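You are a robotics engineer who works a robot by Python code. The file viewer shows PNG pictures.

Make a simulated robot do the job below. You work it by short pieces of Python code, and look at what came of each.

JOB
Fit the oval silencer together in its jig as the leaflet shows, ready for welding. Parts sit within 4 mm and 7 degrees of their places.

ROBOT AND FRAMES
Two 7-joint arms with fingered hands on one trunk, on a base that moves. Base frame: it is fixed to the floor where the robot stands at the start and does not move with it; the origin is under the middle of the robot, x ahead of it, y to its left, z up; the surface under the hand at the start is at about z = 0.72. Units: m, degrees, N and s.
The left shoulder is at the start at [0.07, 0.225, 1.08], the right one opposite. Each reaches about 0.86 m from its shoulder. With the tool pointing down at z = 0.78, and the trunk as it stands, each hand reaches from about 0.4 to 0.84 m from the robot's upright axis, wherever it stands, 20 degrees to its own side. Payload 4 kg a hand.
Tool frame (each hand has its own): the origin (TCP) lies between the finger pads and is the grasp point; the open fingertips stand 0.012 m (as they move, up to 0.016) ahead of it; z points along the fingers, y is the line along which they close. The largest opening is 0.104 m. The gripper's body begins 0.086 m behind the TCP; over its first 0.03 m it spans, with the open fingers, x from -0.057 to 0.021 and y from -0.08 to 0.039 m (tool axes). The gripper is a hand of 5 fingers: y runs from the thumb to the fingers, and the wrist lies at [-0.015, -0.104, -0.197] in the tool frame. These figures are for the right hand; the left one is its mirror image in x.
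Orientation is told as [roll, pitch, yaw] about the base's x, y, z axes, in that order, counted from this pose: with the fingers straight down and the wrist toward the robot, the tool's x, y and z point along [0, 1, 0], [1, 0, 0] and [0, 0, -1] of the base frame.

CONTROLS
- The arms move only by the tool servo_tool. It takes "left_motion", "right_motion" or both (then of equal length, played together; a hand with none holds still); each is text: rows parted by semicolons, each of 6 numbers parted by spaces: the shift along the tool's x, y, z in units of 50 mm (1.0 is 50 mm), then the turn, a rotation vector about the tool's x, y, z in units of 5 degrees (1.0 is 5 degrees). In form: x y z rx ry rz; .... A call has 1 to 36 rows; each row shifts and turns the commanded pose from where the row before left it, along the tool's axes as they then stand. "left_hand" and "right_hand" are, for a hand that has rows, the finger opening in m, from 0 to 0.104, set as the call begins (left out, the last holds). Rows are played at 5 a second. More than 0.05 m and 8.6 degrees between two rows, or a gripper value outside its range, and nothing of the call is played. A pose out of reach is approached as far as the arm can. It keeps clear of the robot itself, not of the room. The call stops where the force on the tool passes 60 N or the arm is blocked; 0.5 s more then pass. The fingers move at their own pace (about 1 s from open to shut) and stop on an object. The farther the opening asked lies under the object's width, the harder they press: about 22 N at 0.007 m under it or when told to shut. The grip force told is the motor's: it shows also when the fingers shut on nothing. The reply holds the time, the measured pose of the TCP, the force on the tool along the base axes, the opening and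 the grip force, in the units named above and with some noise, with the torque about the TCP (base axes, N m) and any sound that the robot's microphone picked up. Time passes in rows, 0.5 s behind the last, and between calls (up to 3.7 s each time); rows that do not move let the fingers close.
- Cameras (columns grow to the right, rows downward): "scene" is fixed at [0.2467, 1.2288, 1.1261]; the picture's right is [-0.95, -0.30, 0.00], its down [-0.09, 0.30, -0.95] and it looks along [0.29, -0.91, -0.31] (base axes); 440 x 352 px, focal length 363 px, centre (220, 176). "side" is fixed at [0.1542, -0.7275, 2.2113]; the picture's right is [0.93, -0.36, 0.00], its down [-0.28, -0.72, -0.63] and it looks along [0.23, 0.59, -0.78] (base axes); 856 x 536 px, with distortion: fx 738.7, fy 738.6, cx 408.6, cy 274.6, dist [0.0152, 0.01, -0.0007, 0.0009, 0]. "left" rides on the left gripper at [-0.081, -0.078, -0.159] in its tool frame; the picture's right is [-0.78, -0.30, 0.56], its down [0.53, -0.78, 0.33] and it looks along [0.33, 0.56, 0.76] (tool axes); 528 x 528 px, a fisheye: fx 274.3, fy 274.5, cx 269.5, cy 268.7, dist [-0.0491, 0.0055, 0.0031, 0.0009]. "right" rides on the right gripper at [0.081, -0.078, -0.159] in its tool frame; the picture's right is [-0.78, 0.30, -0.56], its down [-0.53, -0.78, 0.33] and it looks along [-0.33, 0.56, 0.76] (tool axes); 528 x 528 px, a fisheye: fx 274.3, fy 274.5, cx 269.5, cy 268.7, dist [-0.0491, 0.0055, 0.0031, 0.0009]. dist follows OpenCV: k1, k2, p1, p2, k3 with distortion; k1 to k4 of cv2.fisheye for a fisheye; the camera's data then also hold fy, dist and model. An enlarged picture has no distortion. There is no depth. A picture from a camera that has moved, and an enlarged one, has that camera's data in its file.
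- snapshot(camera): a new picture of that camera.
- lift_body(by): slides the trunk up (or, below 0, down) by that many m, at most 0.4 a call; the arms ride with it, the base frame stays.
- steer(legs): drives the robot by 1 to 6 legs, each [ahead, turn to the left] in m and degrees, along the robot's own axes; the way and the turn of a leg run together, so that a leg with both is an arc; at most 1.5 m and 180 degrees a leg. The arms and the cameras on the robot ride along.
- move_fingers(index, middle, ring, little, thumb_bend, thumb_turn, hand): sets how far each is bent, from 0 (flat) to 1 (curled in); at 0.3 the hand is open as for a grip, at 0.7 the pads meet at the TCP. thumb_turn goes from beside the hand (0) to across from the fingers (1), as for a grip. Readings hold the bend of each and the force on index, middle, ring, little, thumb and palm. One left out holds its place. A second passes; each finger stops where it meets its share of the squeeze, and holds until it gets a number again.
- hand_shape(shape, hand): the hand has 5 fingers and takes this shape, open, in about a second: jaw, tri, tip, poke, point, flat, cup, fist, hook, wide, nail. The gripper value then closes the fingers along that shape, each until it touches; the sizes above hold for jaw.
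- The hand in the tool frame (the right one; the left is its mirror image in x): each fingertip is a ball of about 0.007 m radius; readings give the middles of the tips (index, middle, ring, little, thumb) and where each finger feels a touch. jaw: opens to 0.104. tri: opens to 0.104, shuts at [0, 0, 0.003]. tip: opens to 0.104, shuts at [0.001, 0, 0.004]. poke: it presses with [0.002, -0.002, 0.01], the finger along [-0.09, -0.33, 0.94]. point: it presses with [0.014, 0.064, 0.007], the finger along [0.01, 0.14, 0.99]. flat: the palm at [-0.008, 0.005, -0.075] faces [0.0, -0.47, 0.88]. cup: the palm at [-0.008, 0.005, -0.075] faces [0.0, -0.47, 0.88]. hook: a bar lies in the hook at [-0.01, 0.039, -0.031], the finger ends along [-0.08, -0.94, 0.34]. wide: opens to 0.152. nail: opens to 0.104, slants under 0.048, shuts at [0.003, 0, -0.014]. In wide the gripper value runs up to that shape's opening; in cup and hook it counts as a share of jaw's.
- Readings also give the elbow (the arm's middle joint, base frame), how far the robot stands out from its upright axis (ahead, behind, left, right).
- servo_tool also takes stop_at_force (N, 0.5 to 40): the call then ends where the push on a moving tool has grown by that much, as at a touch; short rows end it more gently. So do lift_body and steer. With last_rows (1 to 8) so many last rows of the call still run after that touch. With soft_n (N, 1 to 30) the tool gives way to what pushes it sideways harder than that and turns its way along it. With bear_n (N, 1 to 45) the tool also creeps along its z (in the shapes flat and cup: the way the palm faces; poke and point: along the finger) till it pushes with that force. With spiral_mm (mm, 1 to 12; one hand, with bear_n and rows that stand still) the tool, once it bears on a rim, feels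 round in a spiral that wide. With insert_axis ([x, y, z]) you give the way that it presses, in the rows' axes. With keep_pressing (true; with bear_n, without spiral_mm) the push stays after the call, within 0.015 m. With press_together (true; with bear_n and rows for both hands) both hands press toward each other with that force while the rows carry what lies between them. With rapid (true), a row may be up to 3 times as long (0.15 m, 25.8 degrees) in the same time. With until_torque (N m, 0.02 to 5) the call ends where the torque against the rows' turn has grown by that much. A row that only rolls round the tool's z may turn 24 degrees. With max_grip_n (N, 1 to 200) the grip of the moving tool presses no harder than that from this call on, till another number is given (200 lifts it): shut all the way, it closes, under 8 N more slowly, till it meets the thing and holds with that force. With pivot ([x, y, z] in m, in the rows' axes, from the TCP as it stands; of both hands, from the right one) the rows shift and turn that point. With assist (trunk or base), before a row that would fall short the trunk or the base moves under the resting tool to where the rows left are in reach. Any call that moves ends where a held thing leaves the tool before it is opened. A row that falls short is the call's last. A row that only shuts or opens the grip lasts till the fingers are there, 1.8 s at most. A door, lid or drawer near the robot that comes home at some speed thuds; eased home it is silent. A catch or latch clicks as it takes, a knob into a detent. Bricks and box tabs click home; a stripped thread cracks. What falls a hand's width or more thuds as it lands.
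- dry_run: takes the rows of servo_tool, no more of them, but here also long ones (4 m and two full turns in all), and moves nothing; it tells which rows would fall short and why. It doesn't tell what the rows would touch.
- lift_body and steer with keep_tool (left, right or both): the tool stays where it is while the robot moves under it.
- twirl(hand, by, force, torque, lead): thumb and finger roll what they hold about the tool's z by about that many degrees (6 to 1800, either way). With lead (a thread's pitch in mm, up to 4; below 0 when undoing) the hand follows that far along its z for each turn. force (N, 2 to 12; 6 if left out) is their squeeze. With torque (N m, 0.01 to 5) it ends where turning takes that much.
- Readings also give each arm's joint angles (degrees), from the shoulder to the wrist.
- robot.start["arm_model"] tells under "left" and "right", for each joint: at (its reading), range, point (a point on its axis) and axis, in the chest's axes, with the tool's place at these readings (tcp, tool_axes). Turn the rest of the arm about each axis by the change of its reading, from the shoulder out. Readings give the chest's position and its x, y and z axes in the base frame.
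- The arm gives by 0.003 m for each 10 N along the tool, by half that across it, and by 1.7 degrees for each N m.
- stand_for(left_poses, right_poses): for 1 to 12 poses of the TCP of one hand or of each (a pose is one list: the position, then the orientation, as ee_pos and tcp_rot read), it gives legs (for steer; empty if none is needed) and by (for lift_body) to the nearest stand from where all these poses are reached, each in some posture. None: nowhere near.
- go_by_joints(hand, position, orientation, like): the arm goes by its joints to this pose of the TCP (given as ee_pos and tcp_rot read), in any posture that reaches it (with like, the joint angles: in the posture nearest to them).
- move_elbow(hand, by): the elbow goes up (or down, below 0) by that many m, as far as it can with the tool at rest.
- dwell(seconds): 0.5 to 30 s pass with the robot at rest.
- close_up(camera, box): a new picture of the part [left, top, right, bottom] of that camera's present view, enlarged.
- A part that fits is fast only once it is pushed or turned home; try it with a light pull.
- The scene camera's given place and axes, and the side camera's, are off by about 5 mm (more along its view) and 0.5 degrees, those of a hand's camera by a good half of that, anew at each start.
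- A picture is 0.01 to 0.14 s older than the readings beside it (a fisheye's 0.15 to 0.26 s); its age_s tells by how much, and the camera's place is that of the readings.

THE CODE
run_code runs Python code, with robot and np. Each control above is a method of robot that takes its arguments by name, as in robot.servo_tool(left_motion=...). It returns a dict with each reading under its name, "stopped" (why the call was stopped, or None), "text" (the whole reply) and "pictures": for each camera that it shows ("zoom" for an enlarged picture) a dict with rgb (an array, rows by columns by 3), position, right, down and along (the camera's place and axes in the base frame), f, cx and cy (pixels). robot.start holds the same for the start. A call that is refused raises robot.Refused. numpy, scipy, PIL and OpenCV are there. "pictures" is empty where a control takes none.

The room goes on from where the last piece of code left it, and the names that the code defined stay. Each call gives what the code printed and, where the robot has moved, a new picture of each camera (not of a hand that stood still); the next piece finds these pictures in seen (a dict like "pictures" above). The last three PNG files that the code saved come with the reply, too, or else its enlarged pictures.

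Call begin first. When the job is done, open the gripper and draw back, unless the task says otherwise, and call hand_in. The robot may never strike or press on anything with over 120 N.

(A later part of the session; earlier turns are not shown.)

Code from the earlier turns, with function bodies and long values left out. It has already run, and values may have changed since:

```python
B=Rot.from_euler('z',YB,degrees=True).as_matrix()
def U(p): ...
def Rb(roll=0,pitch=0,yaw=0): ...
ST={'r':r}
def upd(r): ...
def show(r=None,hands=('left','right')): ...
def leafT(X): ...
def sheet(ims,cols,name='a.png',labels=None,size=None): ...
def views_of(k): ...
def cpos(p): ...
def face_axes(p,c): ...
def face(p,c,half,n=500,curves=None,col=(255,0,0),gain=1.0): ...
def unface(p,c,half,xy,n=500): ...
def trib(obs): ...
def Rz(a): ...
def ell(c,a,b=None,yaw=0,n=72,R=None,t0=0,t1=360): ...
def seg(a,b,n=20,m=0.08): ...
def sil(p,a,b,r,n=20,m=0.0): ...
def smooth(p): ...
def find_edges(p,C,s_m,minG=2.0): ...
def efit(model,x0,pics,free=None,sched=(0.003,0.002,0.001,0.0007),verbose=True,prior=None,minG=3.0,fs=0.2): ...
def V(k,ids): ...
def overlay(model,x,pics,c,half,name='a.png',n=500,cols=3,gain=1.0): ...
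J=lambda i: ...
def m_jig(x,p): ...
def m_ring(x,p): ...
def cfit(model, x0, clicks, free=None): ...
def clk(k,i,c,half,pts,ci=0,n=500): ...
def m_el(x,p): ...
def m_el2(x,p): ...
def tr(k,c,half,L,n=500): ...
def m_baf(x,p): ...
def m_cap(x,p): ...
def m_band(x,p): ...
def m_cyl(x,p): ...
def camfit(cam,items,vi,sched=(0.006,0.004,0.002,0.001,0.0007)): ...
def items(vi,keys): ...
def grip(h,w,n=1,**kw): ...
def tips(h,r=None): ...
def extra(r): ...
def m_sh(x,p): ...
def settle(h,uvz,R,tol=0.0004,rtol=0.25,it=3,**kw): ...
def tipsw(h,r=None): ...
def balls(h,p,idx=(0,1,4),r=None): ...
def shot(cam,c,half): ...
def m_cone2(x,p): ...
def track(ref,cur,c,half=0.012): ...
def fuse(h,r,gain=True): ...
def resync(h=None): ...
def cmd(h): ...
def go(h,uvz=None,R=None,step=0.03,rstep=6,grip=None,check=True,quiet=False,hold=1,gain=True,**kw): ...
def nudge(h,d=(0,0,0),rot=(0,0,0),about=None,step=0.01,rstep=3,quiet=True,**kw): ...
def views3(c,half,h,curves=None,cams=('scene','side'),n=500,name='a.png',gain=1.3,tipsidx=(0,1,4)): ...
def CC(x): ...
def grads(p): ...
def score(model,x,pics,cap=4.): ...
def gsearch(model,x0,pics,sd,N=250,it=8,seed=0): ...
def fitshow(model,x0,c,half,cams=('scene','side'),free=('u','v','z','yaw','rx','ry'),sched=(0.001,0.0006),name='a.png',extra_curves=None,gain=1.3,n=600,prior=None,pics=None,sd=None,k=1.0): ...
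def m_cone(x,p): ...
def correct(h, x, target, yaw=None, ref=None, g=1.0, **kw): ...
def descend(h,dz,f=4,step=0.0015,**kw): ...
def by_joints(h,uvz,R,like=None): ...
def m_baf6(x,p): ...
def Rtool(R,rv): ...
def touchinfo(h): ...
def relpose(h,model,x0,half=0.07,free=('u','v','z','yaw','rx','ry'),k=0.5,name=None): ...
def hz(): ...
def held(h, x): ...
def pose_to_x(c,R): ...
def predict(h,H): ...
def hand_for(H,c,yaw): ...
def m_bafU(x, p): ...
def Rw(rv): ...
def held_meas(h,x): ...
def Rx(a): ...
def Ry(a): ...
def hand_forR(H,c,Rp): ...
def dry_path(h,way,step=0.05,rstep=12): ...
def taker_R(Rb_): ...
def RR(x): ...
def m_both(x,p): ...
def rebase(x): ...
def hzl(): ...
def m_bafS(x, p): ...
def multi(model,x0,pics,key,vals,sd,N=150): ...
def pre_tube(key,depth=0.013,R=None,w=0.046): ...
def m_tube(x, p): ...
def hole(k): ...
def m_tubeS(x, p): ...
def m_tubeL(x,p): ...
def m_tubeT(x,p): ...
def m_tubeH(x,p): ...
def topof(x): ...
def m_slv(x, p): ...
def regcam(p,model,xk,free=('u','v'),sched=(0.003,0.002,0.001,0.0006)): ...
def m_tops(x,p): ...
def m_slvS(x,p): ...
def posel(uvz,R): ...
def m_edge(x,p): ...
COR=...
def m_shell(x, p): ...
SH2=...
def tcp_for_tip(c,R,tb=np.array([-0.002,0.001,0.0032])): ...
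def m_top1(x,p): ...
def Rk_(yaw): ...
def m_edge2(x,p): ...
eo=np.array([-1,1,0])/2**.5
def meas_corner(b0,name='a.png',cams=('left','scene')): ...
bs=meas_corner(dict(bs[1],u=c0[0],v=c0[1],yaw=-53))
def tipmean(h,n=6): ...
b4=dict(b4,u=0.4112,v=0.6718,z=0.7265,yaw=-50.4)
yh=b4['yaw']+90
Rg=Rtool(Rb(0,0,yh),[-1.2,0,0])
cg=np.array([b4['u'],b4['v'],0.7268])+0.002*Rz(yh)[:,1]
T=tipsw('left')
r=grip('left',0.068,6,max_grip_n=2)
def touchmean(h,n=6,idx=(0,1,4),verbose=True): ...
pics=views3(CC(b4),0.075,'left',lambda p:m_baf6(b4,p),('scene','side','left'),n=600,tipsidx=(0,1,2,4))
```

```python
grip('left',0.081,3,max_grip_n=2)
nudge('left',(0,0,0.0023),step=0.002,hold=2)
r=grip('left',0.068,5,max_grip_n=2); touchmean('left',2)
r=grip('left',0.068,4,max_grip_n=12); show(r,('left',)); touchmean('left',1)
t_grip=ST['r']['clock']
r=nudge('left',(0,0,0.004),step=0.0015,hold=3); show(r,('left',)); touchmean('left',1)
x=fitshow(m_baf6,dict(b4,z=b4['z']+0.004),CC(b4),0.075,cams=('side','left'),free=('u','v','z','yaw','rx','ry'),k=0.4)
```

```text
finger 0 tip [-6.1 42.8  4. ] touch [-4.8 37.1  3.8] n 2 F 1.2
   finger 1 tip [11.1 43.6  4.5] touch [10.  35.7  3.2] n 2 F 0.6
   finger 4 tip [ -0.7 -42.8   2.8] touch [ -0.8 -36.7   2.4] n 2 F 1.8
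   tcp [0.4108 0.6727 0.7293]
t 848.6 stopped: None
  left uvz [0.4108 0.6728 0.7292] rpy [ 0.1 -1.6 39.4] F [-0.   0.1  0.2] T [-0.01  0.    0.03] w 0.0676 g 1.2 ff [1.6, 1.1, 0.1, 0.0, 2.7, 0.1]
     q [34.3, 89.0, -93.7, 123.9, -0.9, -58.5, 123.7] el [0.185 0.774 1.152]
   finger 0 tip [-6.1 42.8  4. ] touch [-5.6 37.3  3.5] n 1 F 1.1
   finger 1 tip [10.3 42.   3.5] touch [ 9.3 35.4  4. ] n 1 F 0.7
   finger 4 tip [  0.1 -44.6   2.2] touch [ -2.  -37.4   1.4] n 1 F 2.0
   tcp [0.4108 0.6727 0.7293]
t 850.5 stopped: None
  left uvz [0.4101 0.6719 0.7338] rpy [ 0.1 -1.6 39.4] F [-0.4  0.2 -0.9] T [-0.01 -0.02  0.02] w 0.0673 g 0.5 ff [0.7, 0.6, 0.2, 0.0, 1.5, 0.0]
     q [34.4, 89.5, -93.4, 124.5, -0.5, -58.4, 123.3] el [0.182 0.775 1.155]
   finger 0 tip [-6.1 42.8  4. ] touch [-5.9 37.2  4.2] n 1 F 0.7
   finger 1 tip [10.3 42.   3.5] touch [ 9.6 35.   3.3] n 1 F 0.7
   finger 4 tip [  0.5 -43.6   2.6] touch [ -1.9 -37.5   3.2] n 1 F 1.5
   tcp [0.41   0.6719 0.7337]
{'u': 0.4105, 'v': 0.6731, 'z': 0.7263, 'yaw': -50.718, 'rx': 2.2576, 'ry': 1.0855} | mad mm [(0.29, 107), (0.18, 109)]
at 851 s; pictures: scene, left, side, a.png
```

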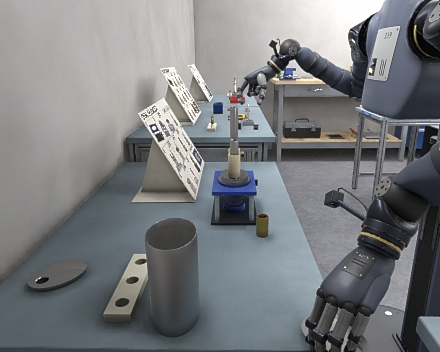

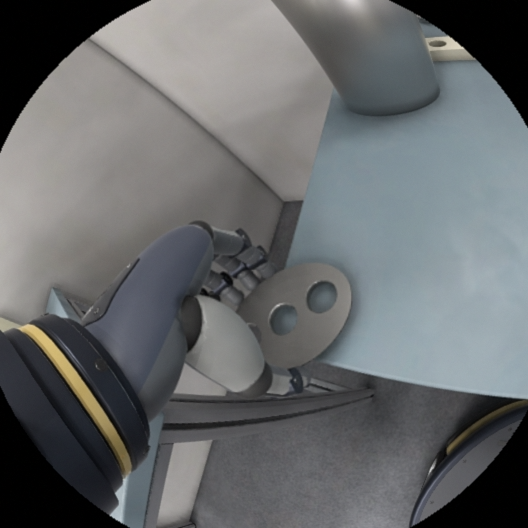

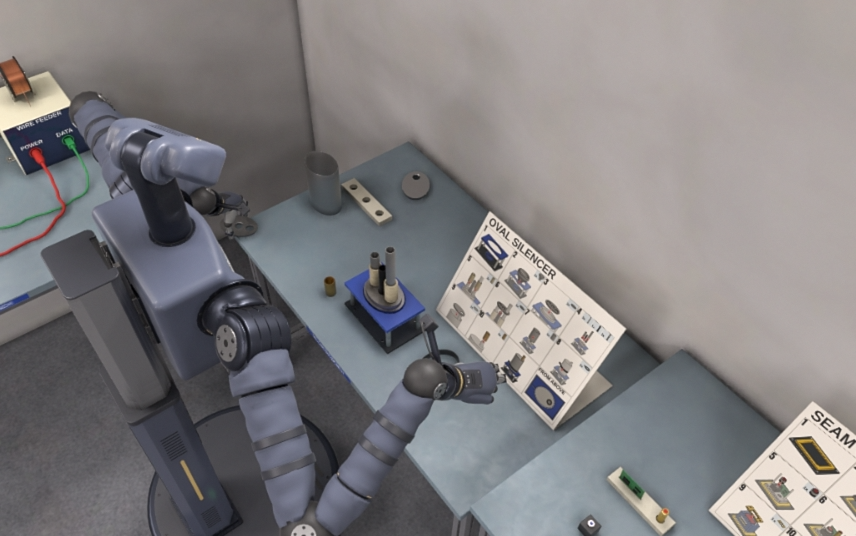

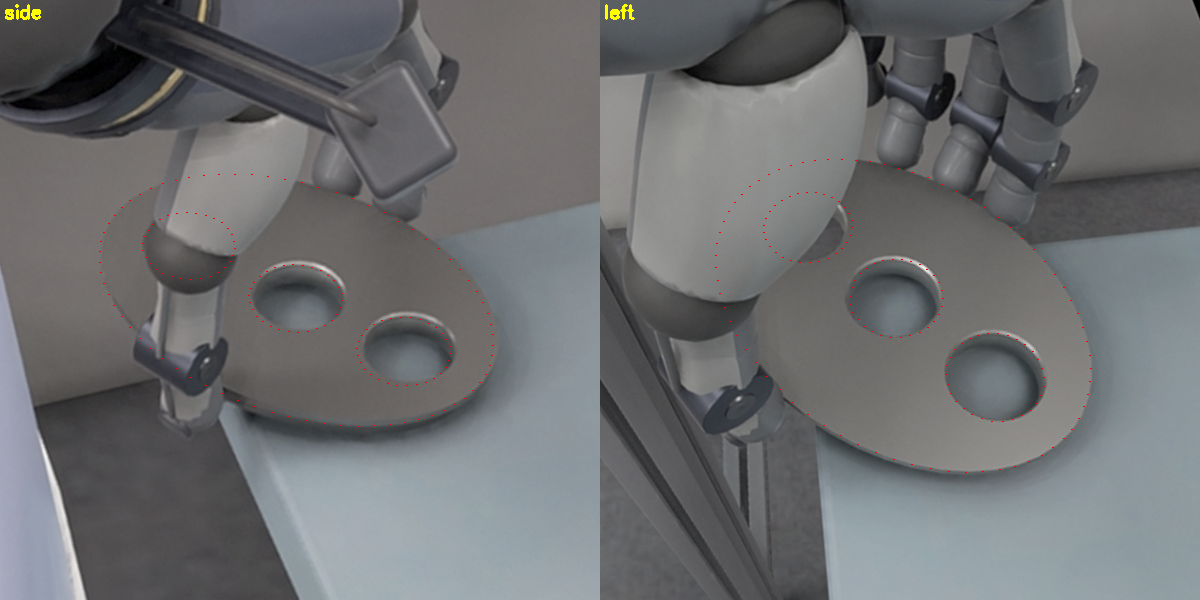

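```python
r=nudge('left',(0,0,-0.004),step=0.001,hold=2,stop_at_force=2); show(r,('left',)); print(r['left_bend'])
r=grip('left',0.088,4); print(r['left_bend'], tips('left')*1000)
nudge('left',(0,0,0.04),step=0.006,hold=1)
x=fitshow(m_baf6,dict(b4),CC(b4),0.075,cams=('side','left'),free=('u','v','yaw'),k=0.5,extra_curves=lambda p:m_edge2(dict(COR,e0=0,e1=0.2),p))
```

```text
t 852.6 stopped: None
  left uvz [0.41   0.6728 0.7296] rpy [ 0.3 -1.6 39.5] F [ 0.4 -0.1  0.6] T [ 0.02 -0.06  0.  ] w 0.0673 g 0.3 ff [0.9, 0.7, 0.3, 0.1, 1.5, 0.0]
     q [34.1, 89.0, -93.6, 124.0, -1.0, -58.5, 123.8] el [0.181 0.776 1.15 ]
[0.43, 0.43, 0.48, 0.48, 0.45, 0.99]
[0.36, 0.36, 0.36, 0.37, 0.36, 0.98] [[ -6.2  52.    3.6]
 [ 10.7  50.8   4.1]
 [ 28.   51.    1.3]
 [ 43.4  51.4 -15.7]
 [ -0.3 -52.4   2.6]]
{'u': 0.4103, 'v': 0.6711, 'yaw': -49.6936} | mad mm [(0.23, 108), (0.2, 144)]
at 856 s; pictures: scene, left, side, a.png
```

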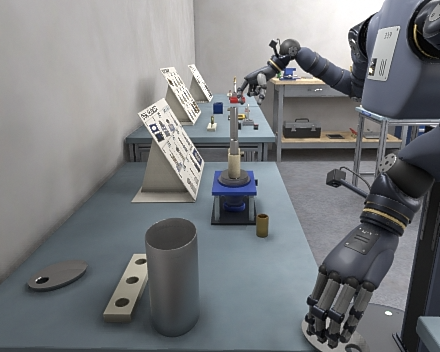

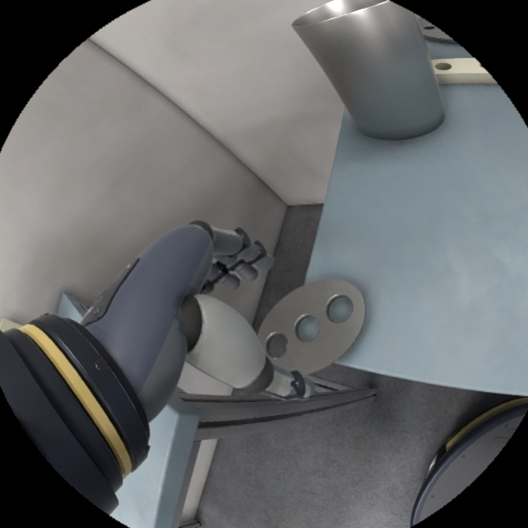

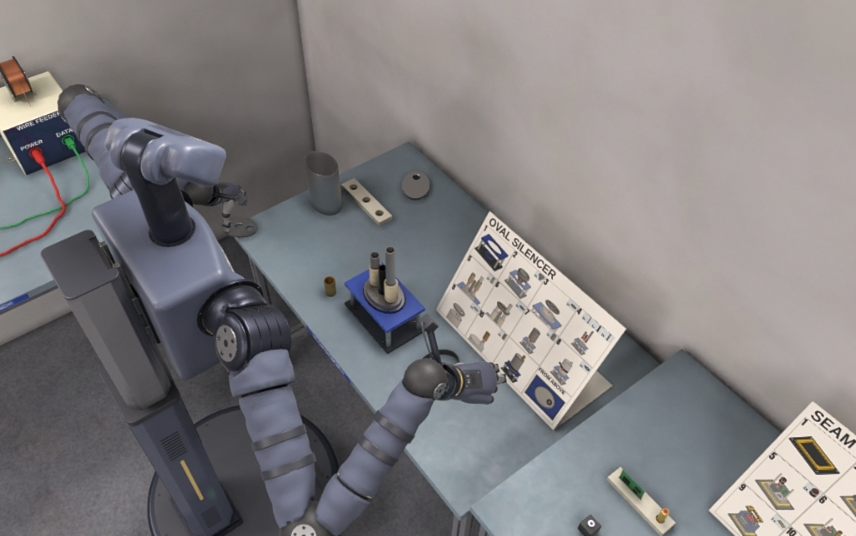

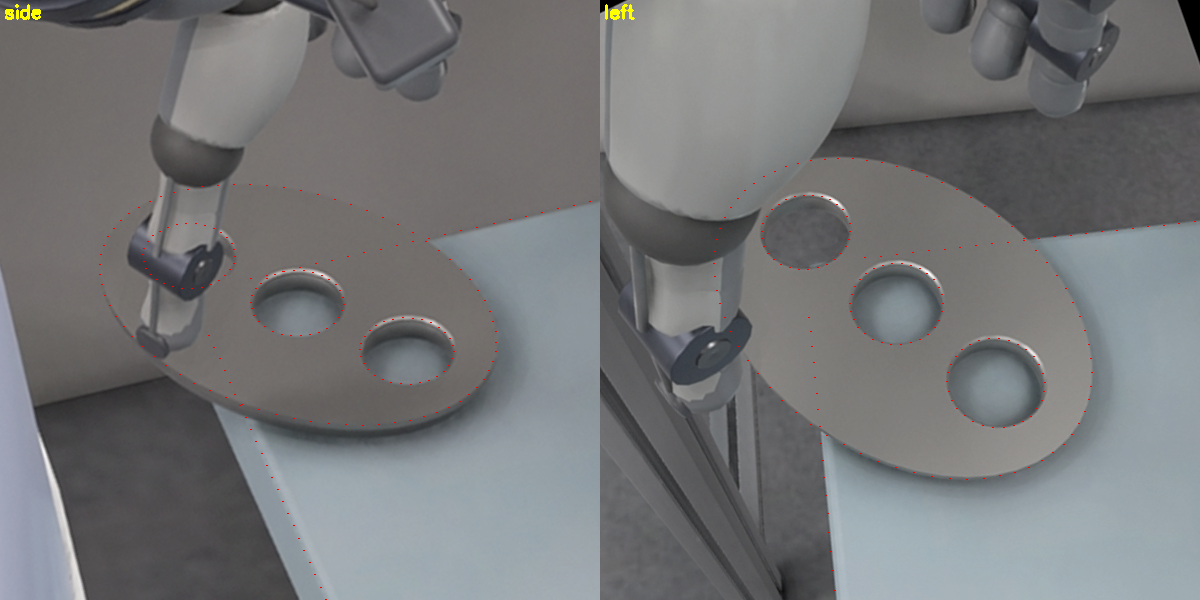

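```python
b5=x
r=go('left',(0.50,0.64,0.93),Rb(0,0,25),step=0.02,quiet=True)
r=upd(robot.hand_shape(shape='tri',hand='left')); grip('left',0.092,4,max_grip_n=10); print(ST['r']['left_bend']); print(tips('left')*1000)
r=upd(robot.move_fingers(hand='left',ring=0.25,little=0.25)); r=upd(robot.dwell(seconds=0.8)); print(r['left_bend'],r['left_shape']); print(tips('left')*1000)
r=upd(robot.move_fingers(hand='left',index=0.43,middle=0.43,thumb_bend=0.45)); print(r['left_bend']); print(tips('left')*1000)
r=upd(robot.move_fingers(hand='left',index=0.33,middle=0.33,thumb_bend=0.33)); print(r['left_bend']); print(tips('left')*1000)
Rs=Rb(0,0,SH2['yaw']-90); cS=CC(SH2)+[0,0,-0.008]
go('left',cS+[0,0,0.05],Rs,step=0.02,quiet=True)
r=go('left',cS,Rs,step=0.005,stop_at_force=2,hold=2)
T=tipsw('left'); print('tips rel',((T-CC(SH2))@Rz(SH2['yaw']-90))*1000)
pics=views3(CC(SH2),0.075,'left',lambda p:m_shell(SH2,p),('scene','side','left'),n=600,tipsidx=(0,1,2,4))
```

```text
[0.35, 0.35, 0.95, 0.96, 0.35, 0.98]
[[ -8.9  51.2   4.9]
 [  8.3  53.1   4. ]
 [ 25.4  -7.4 -54.9]
 [ 35.9  -8.5 -62.3]
 [  0.4 -53.2   3.9]]
[0.35, 0.35, 0.82, 0.84, 0.35, 0.98] fingers
[[ -8.9  53.    3.5]
 [  8.3  53.1   4. ]
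 [ 27.3   0.2 -33.7]
 [ 37.5  -4.6 -43.7]
 [  0.1 -53.7   3.1]]
[0.4, 0.43, 0.73, 0.76, 0.45, 0.98]
[[ -5.7  46.    4.2]
 [ 11.   41.4   4. ]
 [ 26.8  14.4 -20.8]
 [ 38.9   7.  -32.2]
 [ -2.2 -41.4   3. ]]
[0.36, 0.33, 0.58, 0.69, 0.35, 0.98]
[[ -5.6  49.6   4.4]
 [ 11.1  54.4   3.8]
 [ 26.8  29.9 -12.3]
 [ 39.1  20.5 -25.7]
 [  0.4 -56.4   2.4]]
t 871.1 stopped: None
  left uvz [0.6576 0.6123 0.862 ] rpy [-0.2  0.2  5.2] F [-0.   0.  -0.3] T [-0.01  0.01 -0.01] w 0.0963 g 0.0 ff [0.0, 0.1, 0.0, 0.1, 0.0, 0.1]
     q [54.3, 70.6, -67.4, 101.0, 51.3, -52.2, 45.0] el [0.276 0.751 1.108]
tips rel [[ 56.5482  -5.5181 -11.678 ]
 [ 55.7406  11.1821 -11.5335]
 [ 58.15    28.201   -6.5013]
 [ 40.6951  40.9438   8.2153]
 [-54.9494   0.833   -9.9112]]
at 871 s; pictures: scene, left, side, a.png
```

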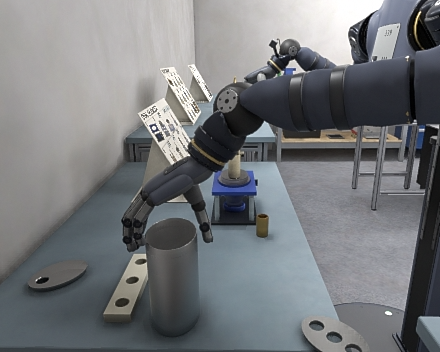

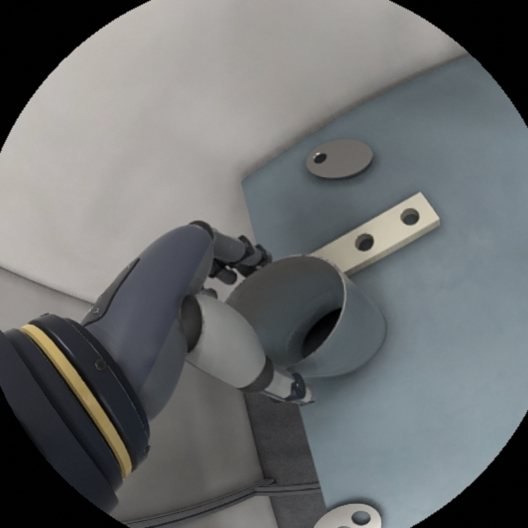

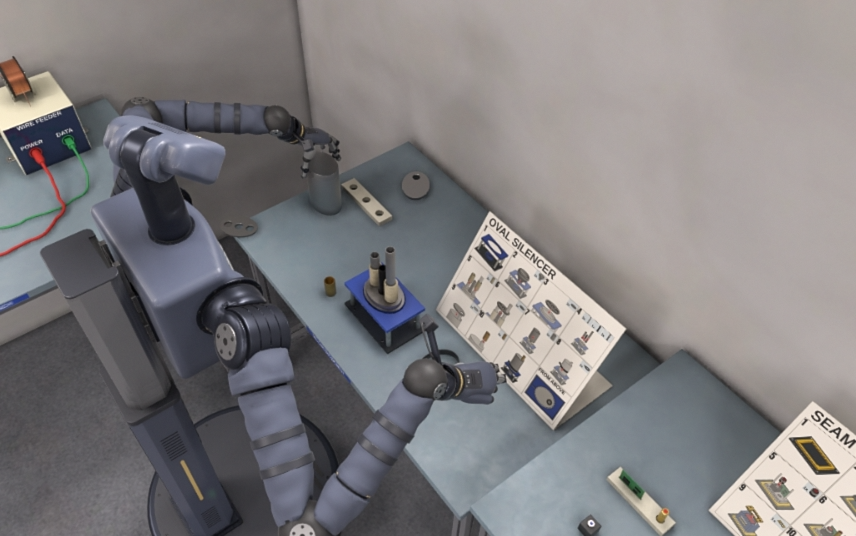

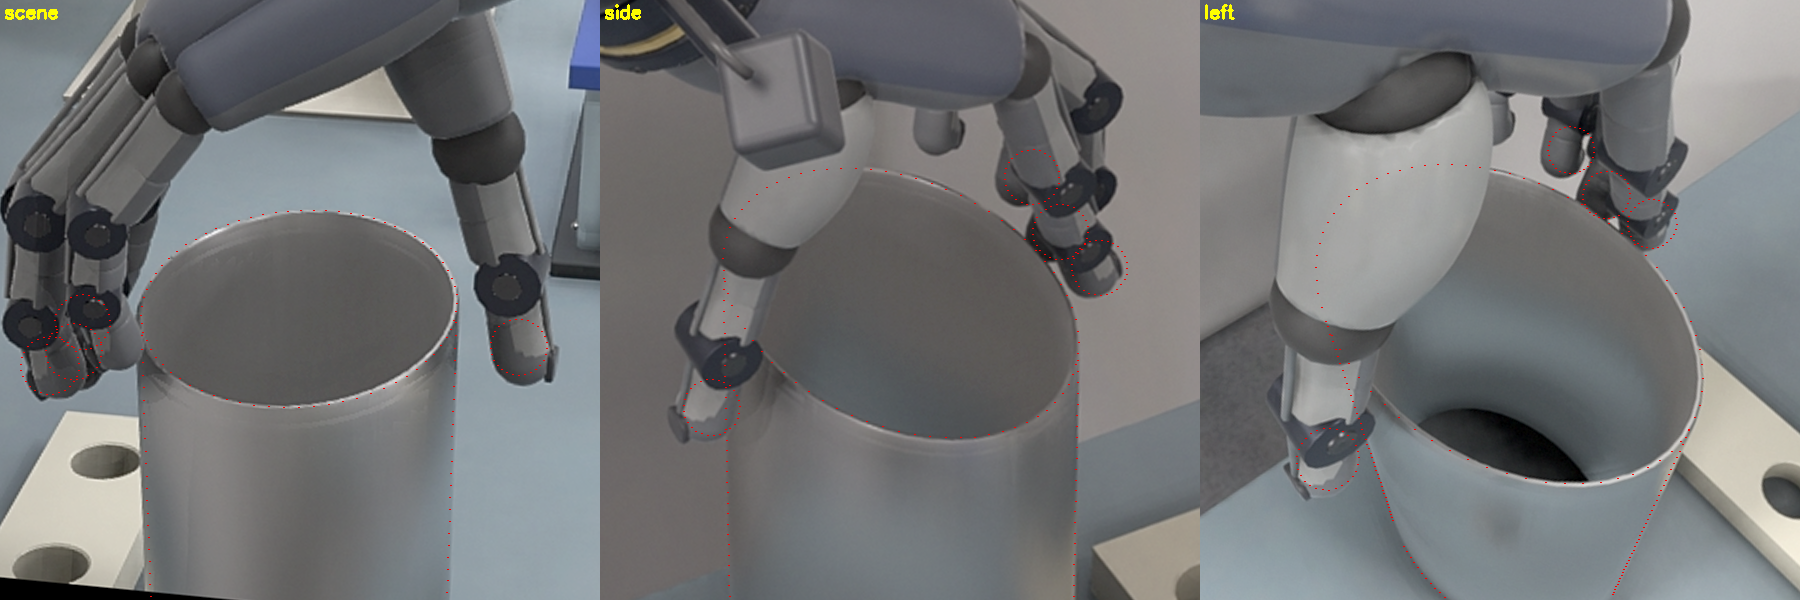

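```python
def fstate(r,h='left'): print('  t %.1f'%r['clock'],'bend',r[h+'_bend'],'ff',r[h+'_finger forces'],'F',r[h+'_ft_force'],'g',r[h+'_grip_force'])
r=upd(robot.move_fingers(hand='left',ring=0.25,little=0.25)); fstate(r)
r=upd(robot.move_fingers(hand='left',index=0.6,middle=0.6,thumb_bend=0.6)); fstate(r)
for i in range(6):
    r=upd(robot.dwell(seconds=0.5)); fstate(r)
touchmean('left',1)
r=nudge('left',(0,0,0),hold=2); fstate(r)
r=upd(robot.move_fingers(hand='left',index=0.33,middle=0.33,thumb_bend=0.33)); fstate(r)
for i in range(2):
    r=upd(robot.dwell(seconds=0.5)); fstate(r)
```

```text
t 872.4 bend [0.32, 0.33, 0.28, 0.45, 0.35, 0.98] ff [0.0, 0.0, 0.1, 0.1, 0.0, 0.0] F [-1.5, 0.7, 0.0] g 0.0
  t 873.6 bend [0.35, 0.4, 0.25, 0.38, 0.36, 0.98] ff [3.8, 3.4, 0.0, 0.0, 9.3, 0.0] F [-1.0, 0.1, 1.5] g 8.3
  t 874.1 bend [0.35, 0.4, 0.25, 0.37, 0.36, 0.98] ff [3.7, 3.5, 0.1, 0.0, 9.4, 0.0] F [-2.8, 0.7, -0.1] g 8.3
  t 874.6 bend [0.35, 0.4, 0.25, 0.37, 0.36, 0.98] ff [3.8, 3.5, 0.0, 0.0, 9.4, 0.0] F [-2.7, -0.2, 0.9] g 8.7
  t 875.2 bend [0.35, 0.4, 0.25, 0.37, 0.36, 0.98] ff [3.9, 3.5, 0.0, 0.0, 9.3, 0.0] F [-2.0, -0.3, 0.1] g 8.3
  t 875.7 bend [0.35, 0.4, 0.25, 0.37, 0.36, 0.98] ff [3.8, 3.4, 0.0, 0.0, 9.4, 0.1] F [-1.5, 0.0, 0.0] g 8.4
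  t 876.2 bend [0.35, 0.4, 0.25, 0.37, 0.36, 0.98] ff [3.8, 3.5, 0.0, 0.0, 9.5, 0.1] F [-2.6, 0.5, 0.0] g 8.6
  t 876.7 bend [0.35, 0.4, 0.25, 0.37, 0.36, 0.98] ff [3.7, 3.5, 0.0, 0.0, 9.3, 0.0] F [-2.0, 0.6, 1.3] g 7.4
   finger 0 tip [-7.9 49.8  6.3] touch [-8.1 40.1 -8.1] n 1 F 3.8
   finger 1 tip [11.4 46.   3.7] touch [11.1 40.9  4.1] n 1 F 3.5
   finger 4 tip [ -2.1 -44.4   5.3] touch [ -2.5 -39.1  -0.9] n 1 F 9.4
   tcp [0.6572 0.6137 0.8622]
  t 877.9 bend [0.35, 0.4, 0.25, 0.37, 0.36, 0.98] ff [3.9, 3.5, 0.0, 0.1, 9.3, 0.0] F [-1.3, 0.3, 0.3] g 8.1
  t 879.2 bend [0.35, 0.33, 0.25, 0.25, 0.34, 0.98] ff [1.7, 0.0, 0.1, 0.1, 0.4, 0.0] F [0.8, 0.7, 1.7] g 0.8
  t 879.7 bend [0.35, 0.33, 0.25, 0.25, 0.32, 0.98] ff [2.2, 0.0, 0.0, 0.1, 1.8, 0.1] F [0.8, -0.2, 1.3] g 1.7
  t 880.2 bend [0.35, 0.33, 0.25, 0.25, 0.33, 0.98] ff [4.1, 0.1, 0.1, 0.1, 2.3, 0.0] F [2.1, -0.9, 0.7] g 3.0
at 880 s; pictures: scene, left, side
```

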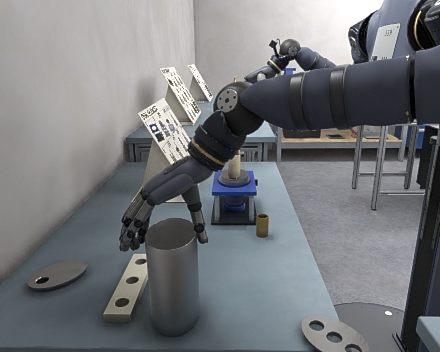

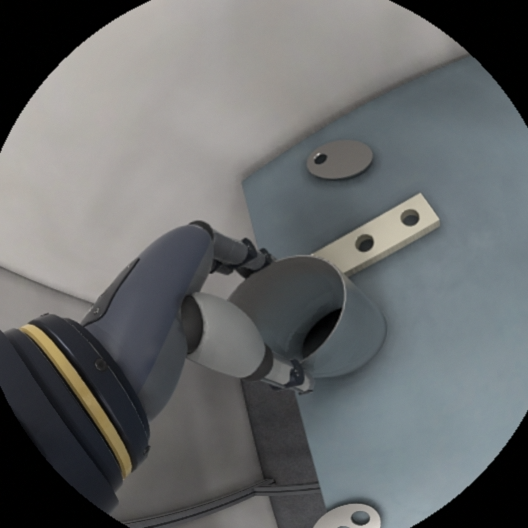

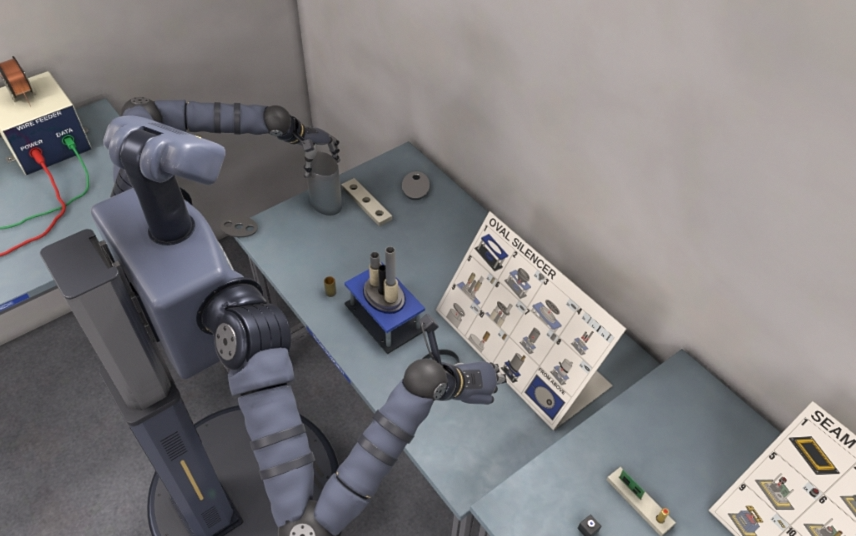

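```python
r=upd(robot.move_fingers(hand='left',index=0.2,middle=0.2,thumb_bend=0.22)); fstate(r)
r=upd(robot.dwell(seconds=1.0)); fstate(r); print(tips('left')*1000)
r=nudge('left',(0,0,0.03),step=0.004,hold=0,stop_at_force=2); fstate(r)
r=nudge('left',(0,0,0.04),step=0.02,hold=1); fstate(r)
SH3=fitshow(m_shell,SH2,(0.658,0.612,0.80),0.11,cams=('scene','side'),free=('u','v','yaw'),k=0.5)
```

```text
t 881.4 bend [0.28, 0.22, 0.25, 0.25, 0.24, 0.98] ff [0.0, 0.1, 0.0, 0.0, 0.0, 0.1] F [-0.6, 0.2, -0.3] g 0.0
  t 882.4 bend [0.23, 0.2, 0.25, 0.25, 0.2, 0.98] ff [0.0, 0.0, 0.0, 0.0, 0.1, 0.1] F [0.4, -0.5, 0.0] g 0.1
[[ -7.2  66.9  -1.3]
 [ 10.4  76.2   0.8]
 [ 27.9  67.2  -1.6]
 [ 45.5  60.7 -20.5]
 [  3.  -64.9  -0.9]]
  t 884.3 bend [0.19, 0.2, 0.25, 0.25, 0.2, 0.99] ff [0.1, 0.0, 0.0, 0.1, 0.0, 0.0] F [-0.1, -0.9, -0.2] g 0.1
  t 885.1 bend [0.19, 0.2, 0.25, 0.25, 0.19, 0.99] ff [0.0, 0.1, 0.0, 0.1, 0.0, 0.0] F [-0.3, 0.1, 0.1] g 0.1
{'u': 0.6559, 'v': 0.6117, 'yaw': 95.0191} | mad mm [(0.3, 156), (0.17, 181)]
at 885 s; pictures: scene, left, side, a.png
```

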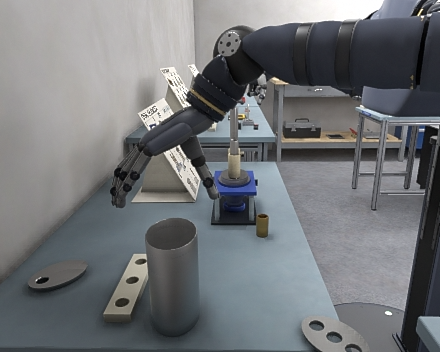

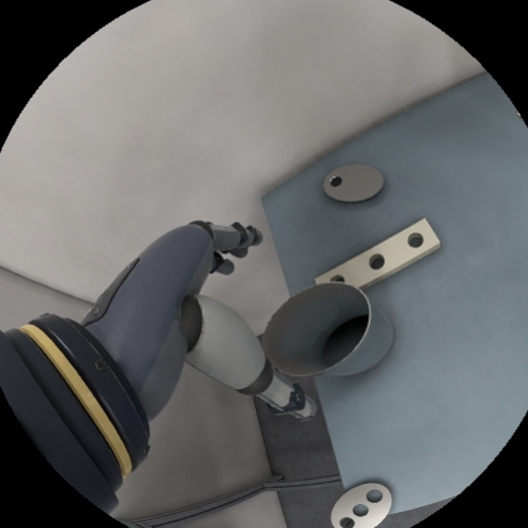

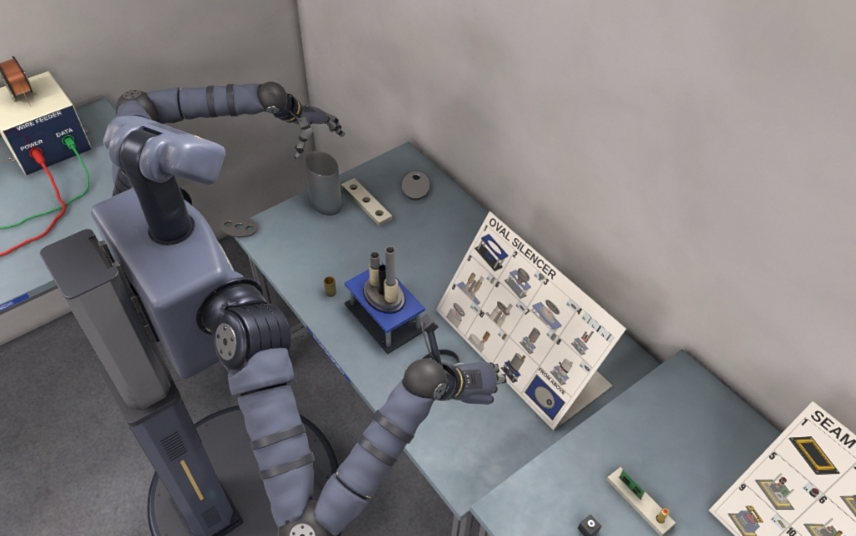

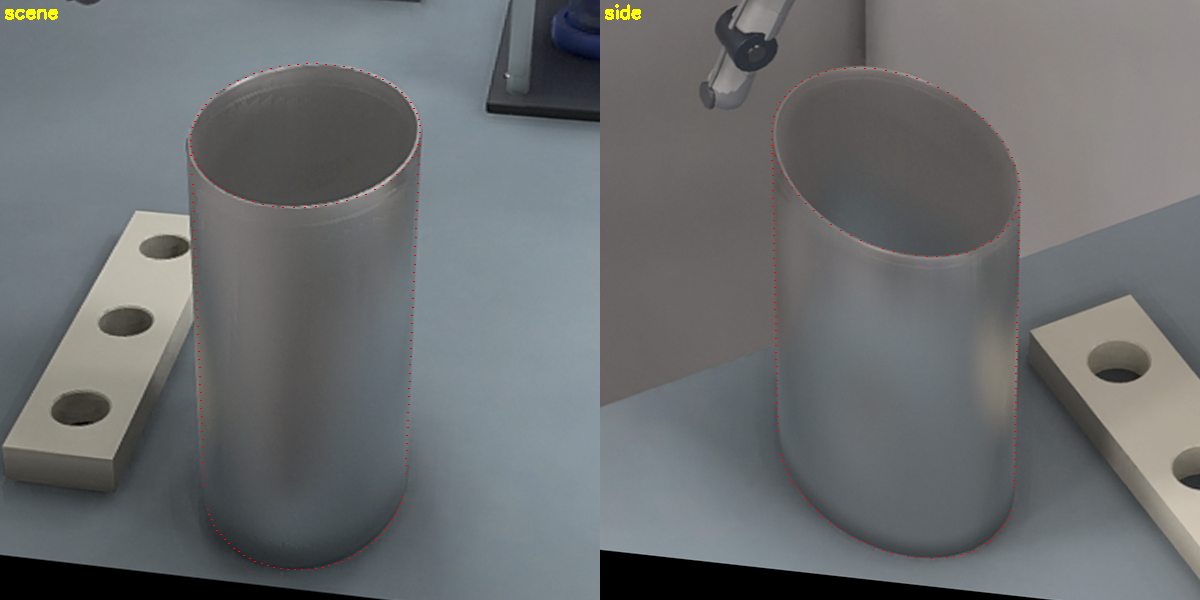

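```python
r=go('left',(0.50,0.64,0.93),Rb(0,0,25),step=0.02,quiet=True)
r=upd(robot.hand_shape(shape='tri',hand='left')); grip('left',0.090,8,max_grip_n=200); print(ST['r']['left_bend']); print(tips('left')*1000)
b5=dict(b5,z=0.7265)
yh=b5['yaw']+90; Rg=Rtool(Rb(0,0,yh),[-1.1,0,0])
cg=np.array([b5['u'],b5['v'],0.7280])+0.0010*Rz(yh)[:,1]
go('left',cg+[0,0,0.05],Rg,step=0.015,quiet=True)
for i in range(3): r=go('left',cg+[0,0,0.015],Rg,step=0.006,hold=2,quiet=True) if i==0 else go('left',cg+[0,0,0.015],Rg,hold=1,quiet=True,check=False)
show(r,('left',))
T=tipsw('left'); print('tips rel',((T-CC(b5))@Rz(yh))*1000)
pics=views3(CC(b5),0.075,'left',lambda p:m_baf6(b5,p),('scene','side','left'),n=600,tipsidx=(0,1,4))
bl=efit(m_baf6,b5,pics[2:],free=['u','v','yaw'],sched=(0.002,0.001)); bsd=efit(m_baf6,b5,pics[1:2],free=['u','v','yaw'],sched=(0.002,0.001))
```

```text
[0.35, 0.35, 0.95, 0.96, 0.36, 0.98]
[[ -8.7  51.8   3. ]
 [  8.5  52.    4. ]
 [ 25.2  -6.3 -54.6]
 [ 36.9  -8.3 -62.3]
 [  0.1 -52.5   2.8]]
t 895.9 stopped: None
  left uvz [0.4098 0.6717 0.7427] rpy [-0.1 -1.2 40.3] F [-0.1  0.2  0.5] T [-0.01  0.   -0.02] w 0.089 g 0.2 ff [0.0, 0.1, 0.1, 0.0, 0.0, 0.0]
     q [34.5, 90.6, -92.5, 125.9, 1.0, -58.9, 122.8] el [0.178 0.774 1.161]
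tips rel [[ 51.8688  -7.9638  14.3007]
 [ 52.0923   9.2344  13.2751]
 [ -7.4197  26.0433  70.612 ]
 [ -9.5788  37.757   78.248 ]
 [-52.4112   0.8482  12.301 ]]
{'u': 0.4105, 'v': 0.6708, 'yaw': -49.2299} | mad mm [(0.26, 125)]
{'u': 0.4105, 'v': 0.6713, 'yaw': -50.3119} | mad mm [(0.24, 125)]
at 896 s; pictures: scene, left, side, a.png
```

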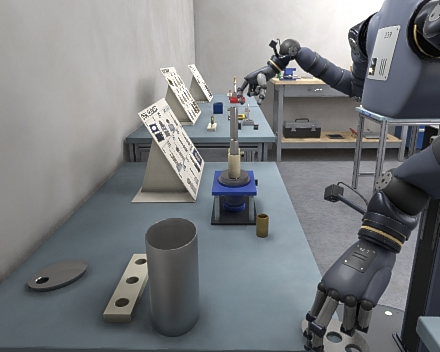

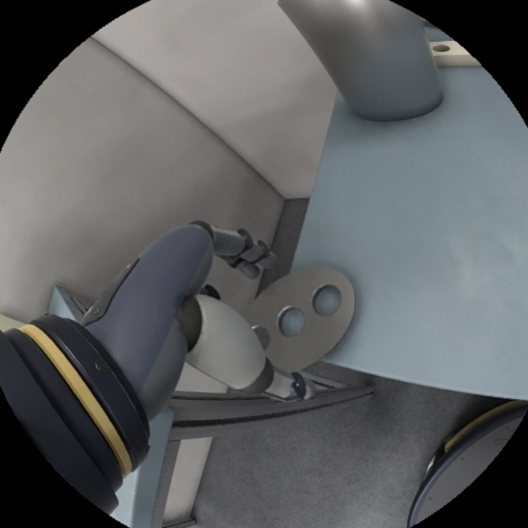

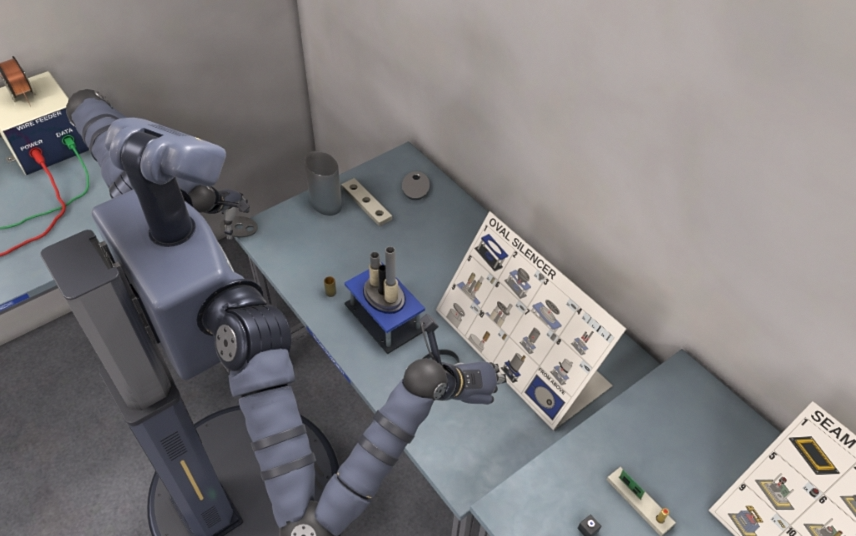

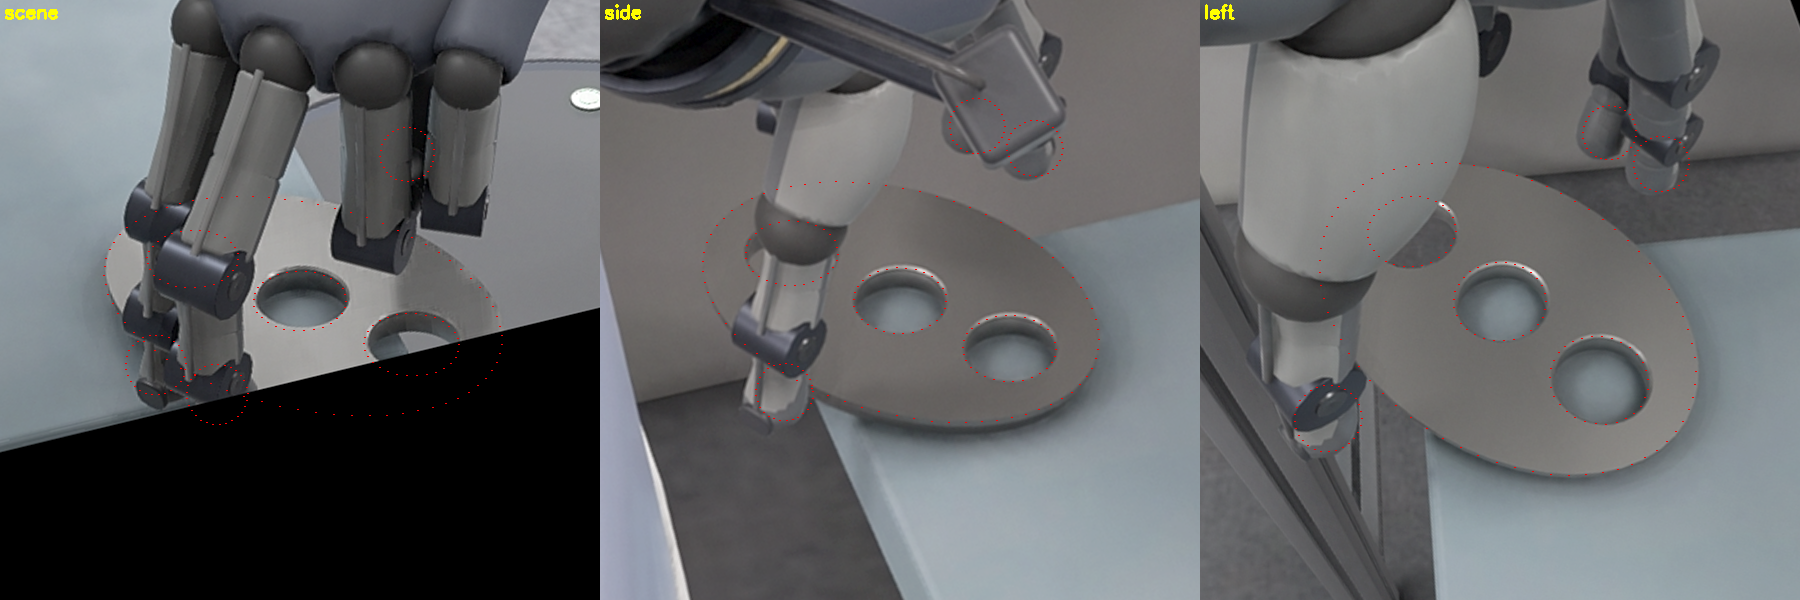

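```python
r=nudge('left',(0,0,0.7286-cmd('left')[0][2]),step=0.002,stop_at_force=1.5,hold=2); show(r,('left',))
assert not r['stopped']
grip('left',0.079,3,max_grip_n=2); r=grip('left',0.055,7,max_grip_n=2); show(r,('left',))
touchmean('left',6)
pics=views3(CC(b5),0.075,'left',lambda p:m_baf6(b5,p),('scene','side','left'),n=600,tipsidx=(0,1,4))
```

```text
t 898.1 stopped: None
  left uvz [0.4097 0.6715 0.7277] rpy [ 0.  -1.2 40.2] F [-0.2  0.2 -0.1] T [ 0.01 -0.02  0.  ] w 0.089 g 0.0 ff [0.1, 0.0, 0.1, 0.1, 0.0, 0.0]
     q [33.5, 88.6, -93.1, 123.7, -0.6, -58.7, 124.3] el [0.181 0.774 1.152]
t 900.9 stopped: None
  left uvz [0.41   0.672  0.7276] rpy [ 0.  -1.3 40.2] F [ 0.   0.6 -0.2] T [-0.01 -0.01 -0.02] w 0.0694 g 2.0 ff [1.5, 1.3, 0.1, 0.0, 2.1, 0.1]
     q [33.5, 88.6, -93.1, 123.6, -0.7, -58.7, 124.4] el [0.181 0.774 1.152]
   finger 0 tip [-9.1 42.7  4.3] touch [-10.   38.9   6.1] n 6 F 1.4
   finger 1 tip [ 9.2 41.5  3.9] touch [ 8.2 36.2  2.3] n 6 F 1.3
   finger 4 tip [  0.3 -43.6   3.5] touch [ -1.1 -36.8   1.2] n 6 F 2.0
   tcp [0.41   0.672  0.7276]
at 904 s; pictures: scene, left, side, a.png
```

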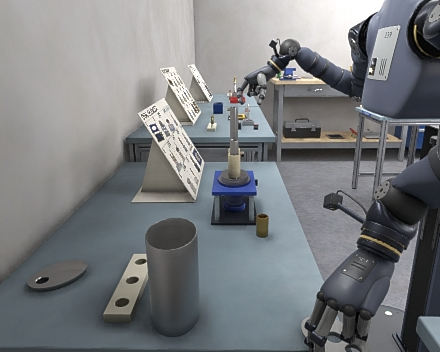

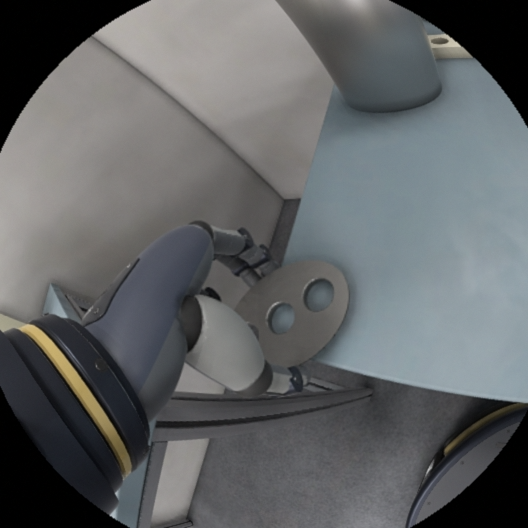

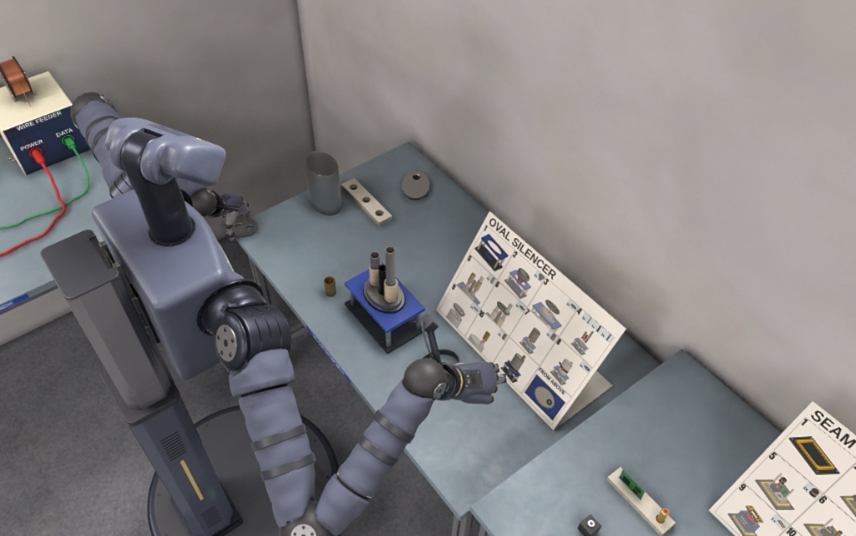

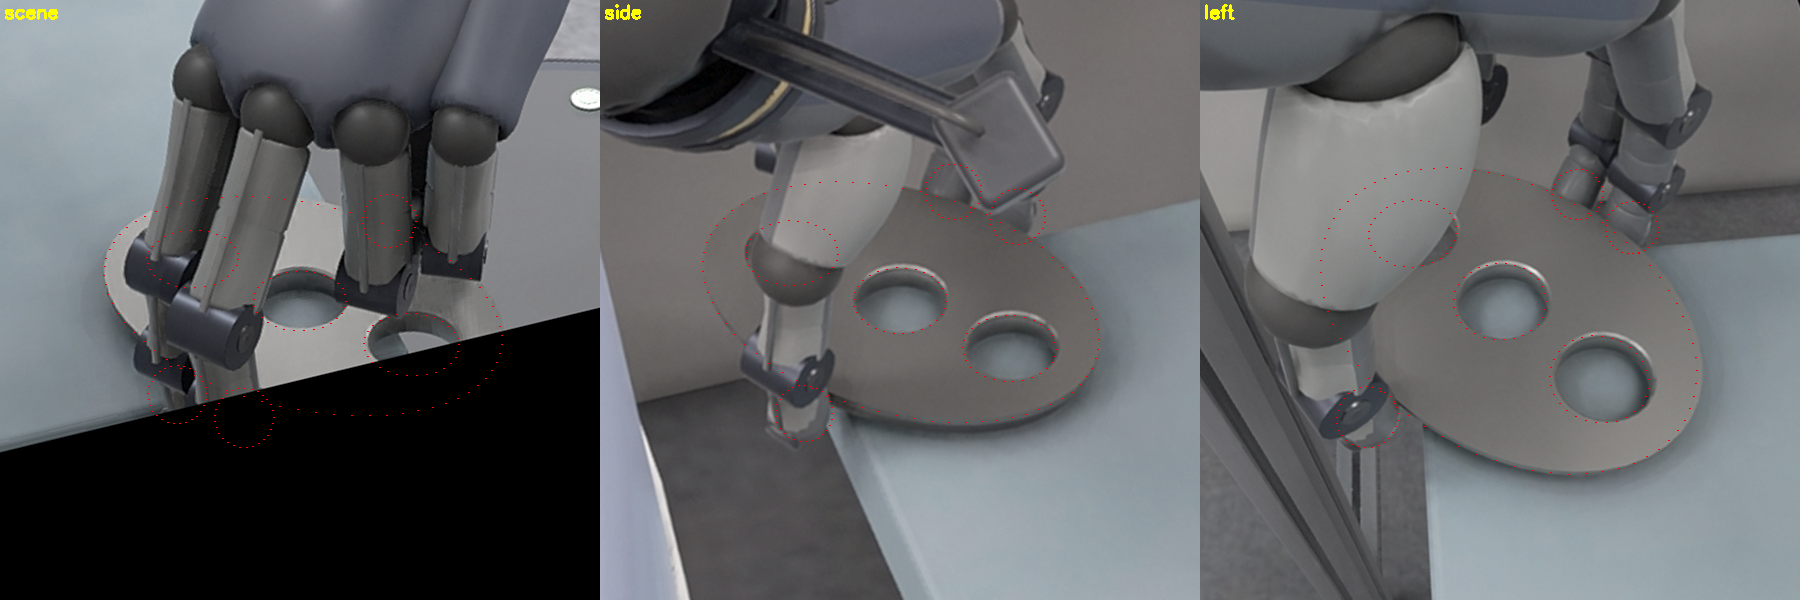

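```python
grip('left',0.079,3,max_grip_n=2)
nudge('left',(0,0,0.0017),step=0.002,hold=2)
r=grip('left',0.055,6,max_grip_n=2); touchmean('left',4)
r=grip('left',0.055,3,max_grip_n=12); show(r,('left',)); touchmean('left',1)
t_grip=ST['r']['clock']
assert ST['r']['left_grip_force']>8
r=nudge('left',(0,0,0.005),step=0.0015,hold=3); show(r,('left',)); touchmean('left',1)
x=fitshow(m_baf6,dict(b5,z=b5['z']+0.005),CC(b5),0.075,cams=('side','left','scene'),free=('u','v','z','yaw','rx','ry'),k=0.4)
```

```text
finger 0 tip [-9.  43.7  3.8] touch [-7.9 38.3  4.1] n 4 F 1.2
   finger 1 tip [ 9.  42.3  4.1] touch [ 7.4 37.2  4.2] n 4 F 0.8
   finger 4 tip [ -0.1 -43.2   3.7] touch [ -0.4 -37.2   2.3] n 4 F 2.1
   tcp [0.4099 0.6709 0.7301]
t 910.6 stopped: None
  left uvz [0.4098 0.671  0.7299] rpy [ 0.  -1.2 40.2] F [ 0.1 -0.   0.1] T [ 0.02 -0.04  0.02] w 0.0676 g 12.3 ff [6.4, 5.3, 0.0, 0.0, 11.2, 0.1]
     q [33.6, 88.8, -92.9, 123.9, -0.5, -58.7, 124.2] el [0.182 0.776 1.153]
   finger 0 tip [-8.9 42.1  4. ] touch [-8.6 38.3  3.7] n 1 F 6.2
   finger 1 tip [ 9.2 42.3  4.4] touch [ 7.  36.7  2.6] n 1 F 5.4
   finger 4 tip [ -0.5 -40.5   3.5] touch [ -1.  -35.9   2. ] n 1 F 11.3
   tcp [0.4099 0.6709 0.7299]
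t 912.6 stopped: None
  left uvz [0.4097 0.6724 0.7342] rpy [ 0.  -1.2 40.2] F [ 0.2 -0.1 -1.4] T [-0.   -0.01  0.  ] w 0.0676 g 12.4 ff [6.3, 5.3, 0.0, 0.0, 11.4, 0.0]
     q [33.8, 89.5, -92.6, 124.6, 0.1, -58.7, 123.6] el [0.179 0.777 1.157]
   finger 0 tip [-8.9 42.1  4. ] touch [-9.3 37.6  3.4] n 1 F 6.3
   finger 1 tip [ 9.2 42.3  4.4] touch [ 8.1 37.2  2.3] n 1 F 5.2
   finger 4 tip [ -0.5 -40.5   3.5] touch [ -1.3 -35.5   0.9] n 1 F 11.3
   tcp [0.4096 0.6723 0.7341]
{'u': 0.4117, 'v': 0.6719, 'z': 0.7319, 'yaw': -47.4182, 'rx': 0.0149, 'ry': 2.1281} | mad mm [(0.3, 112), (0.23, 96), (0.44, 77)]
at 913 s; pictures: scene, left, side, a.png
```

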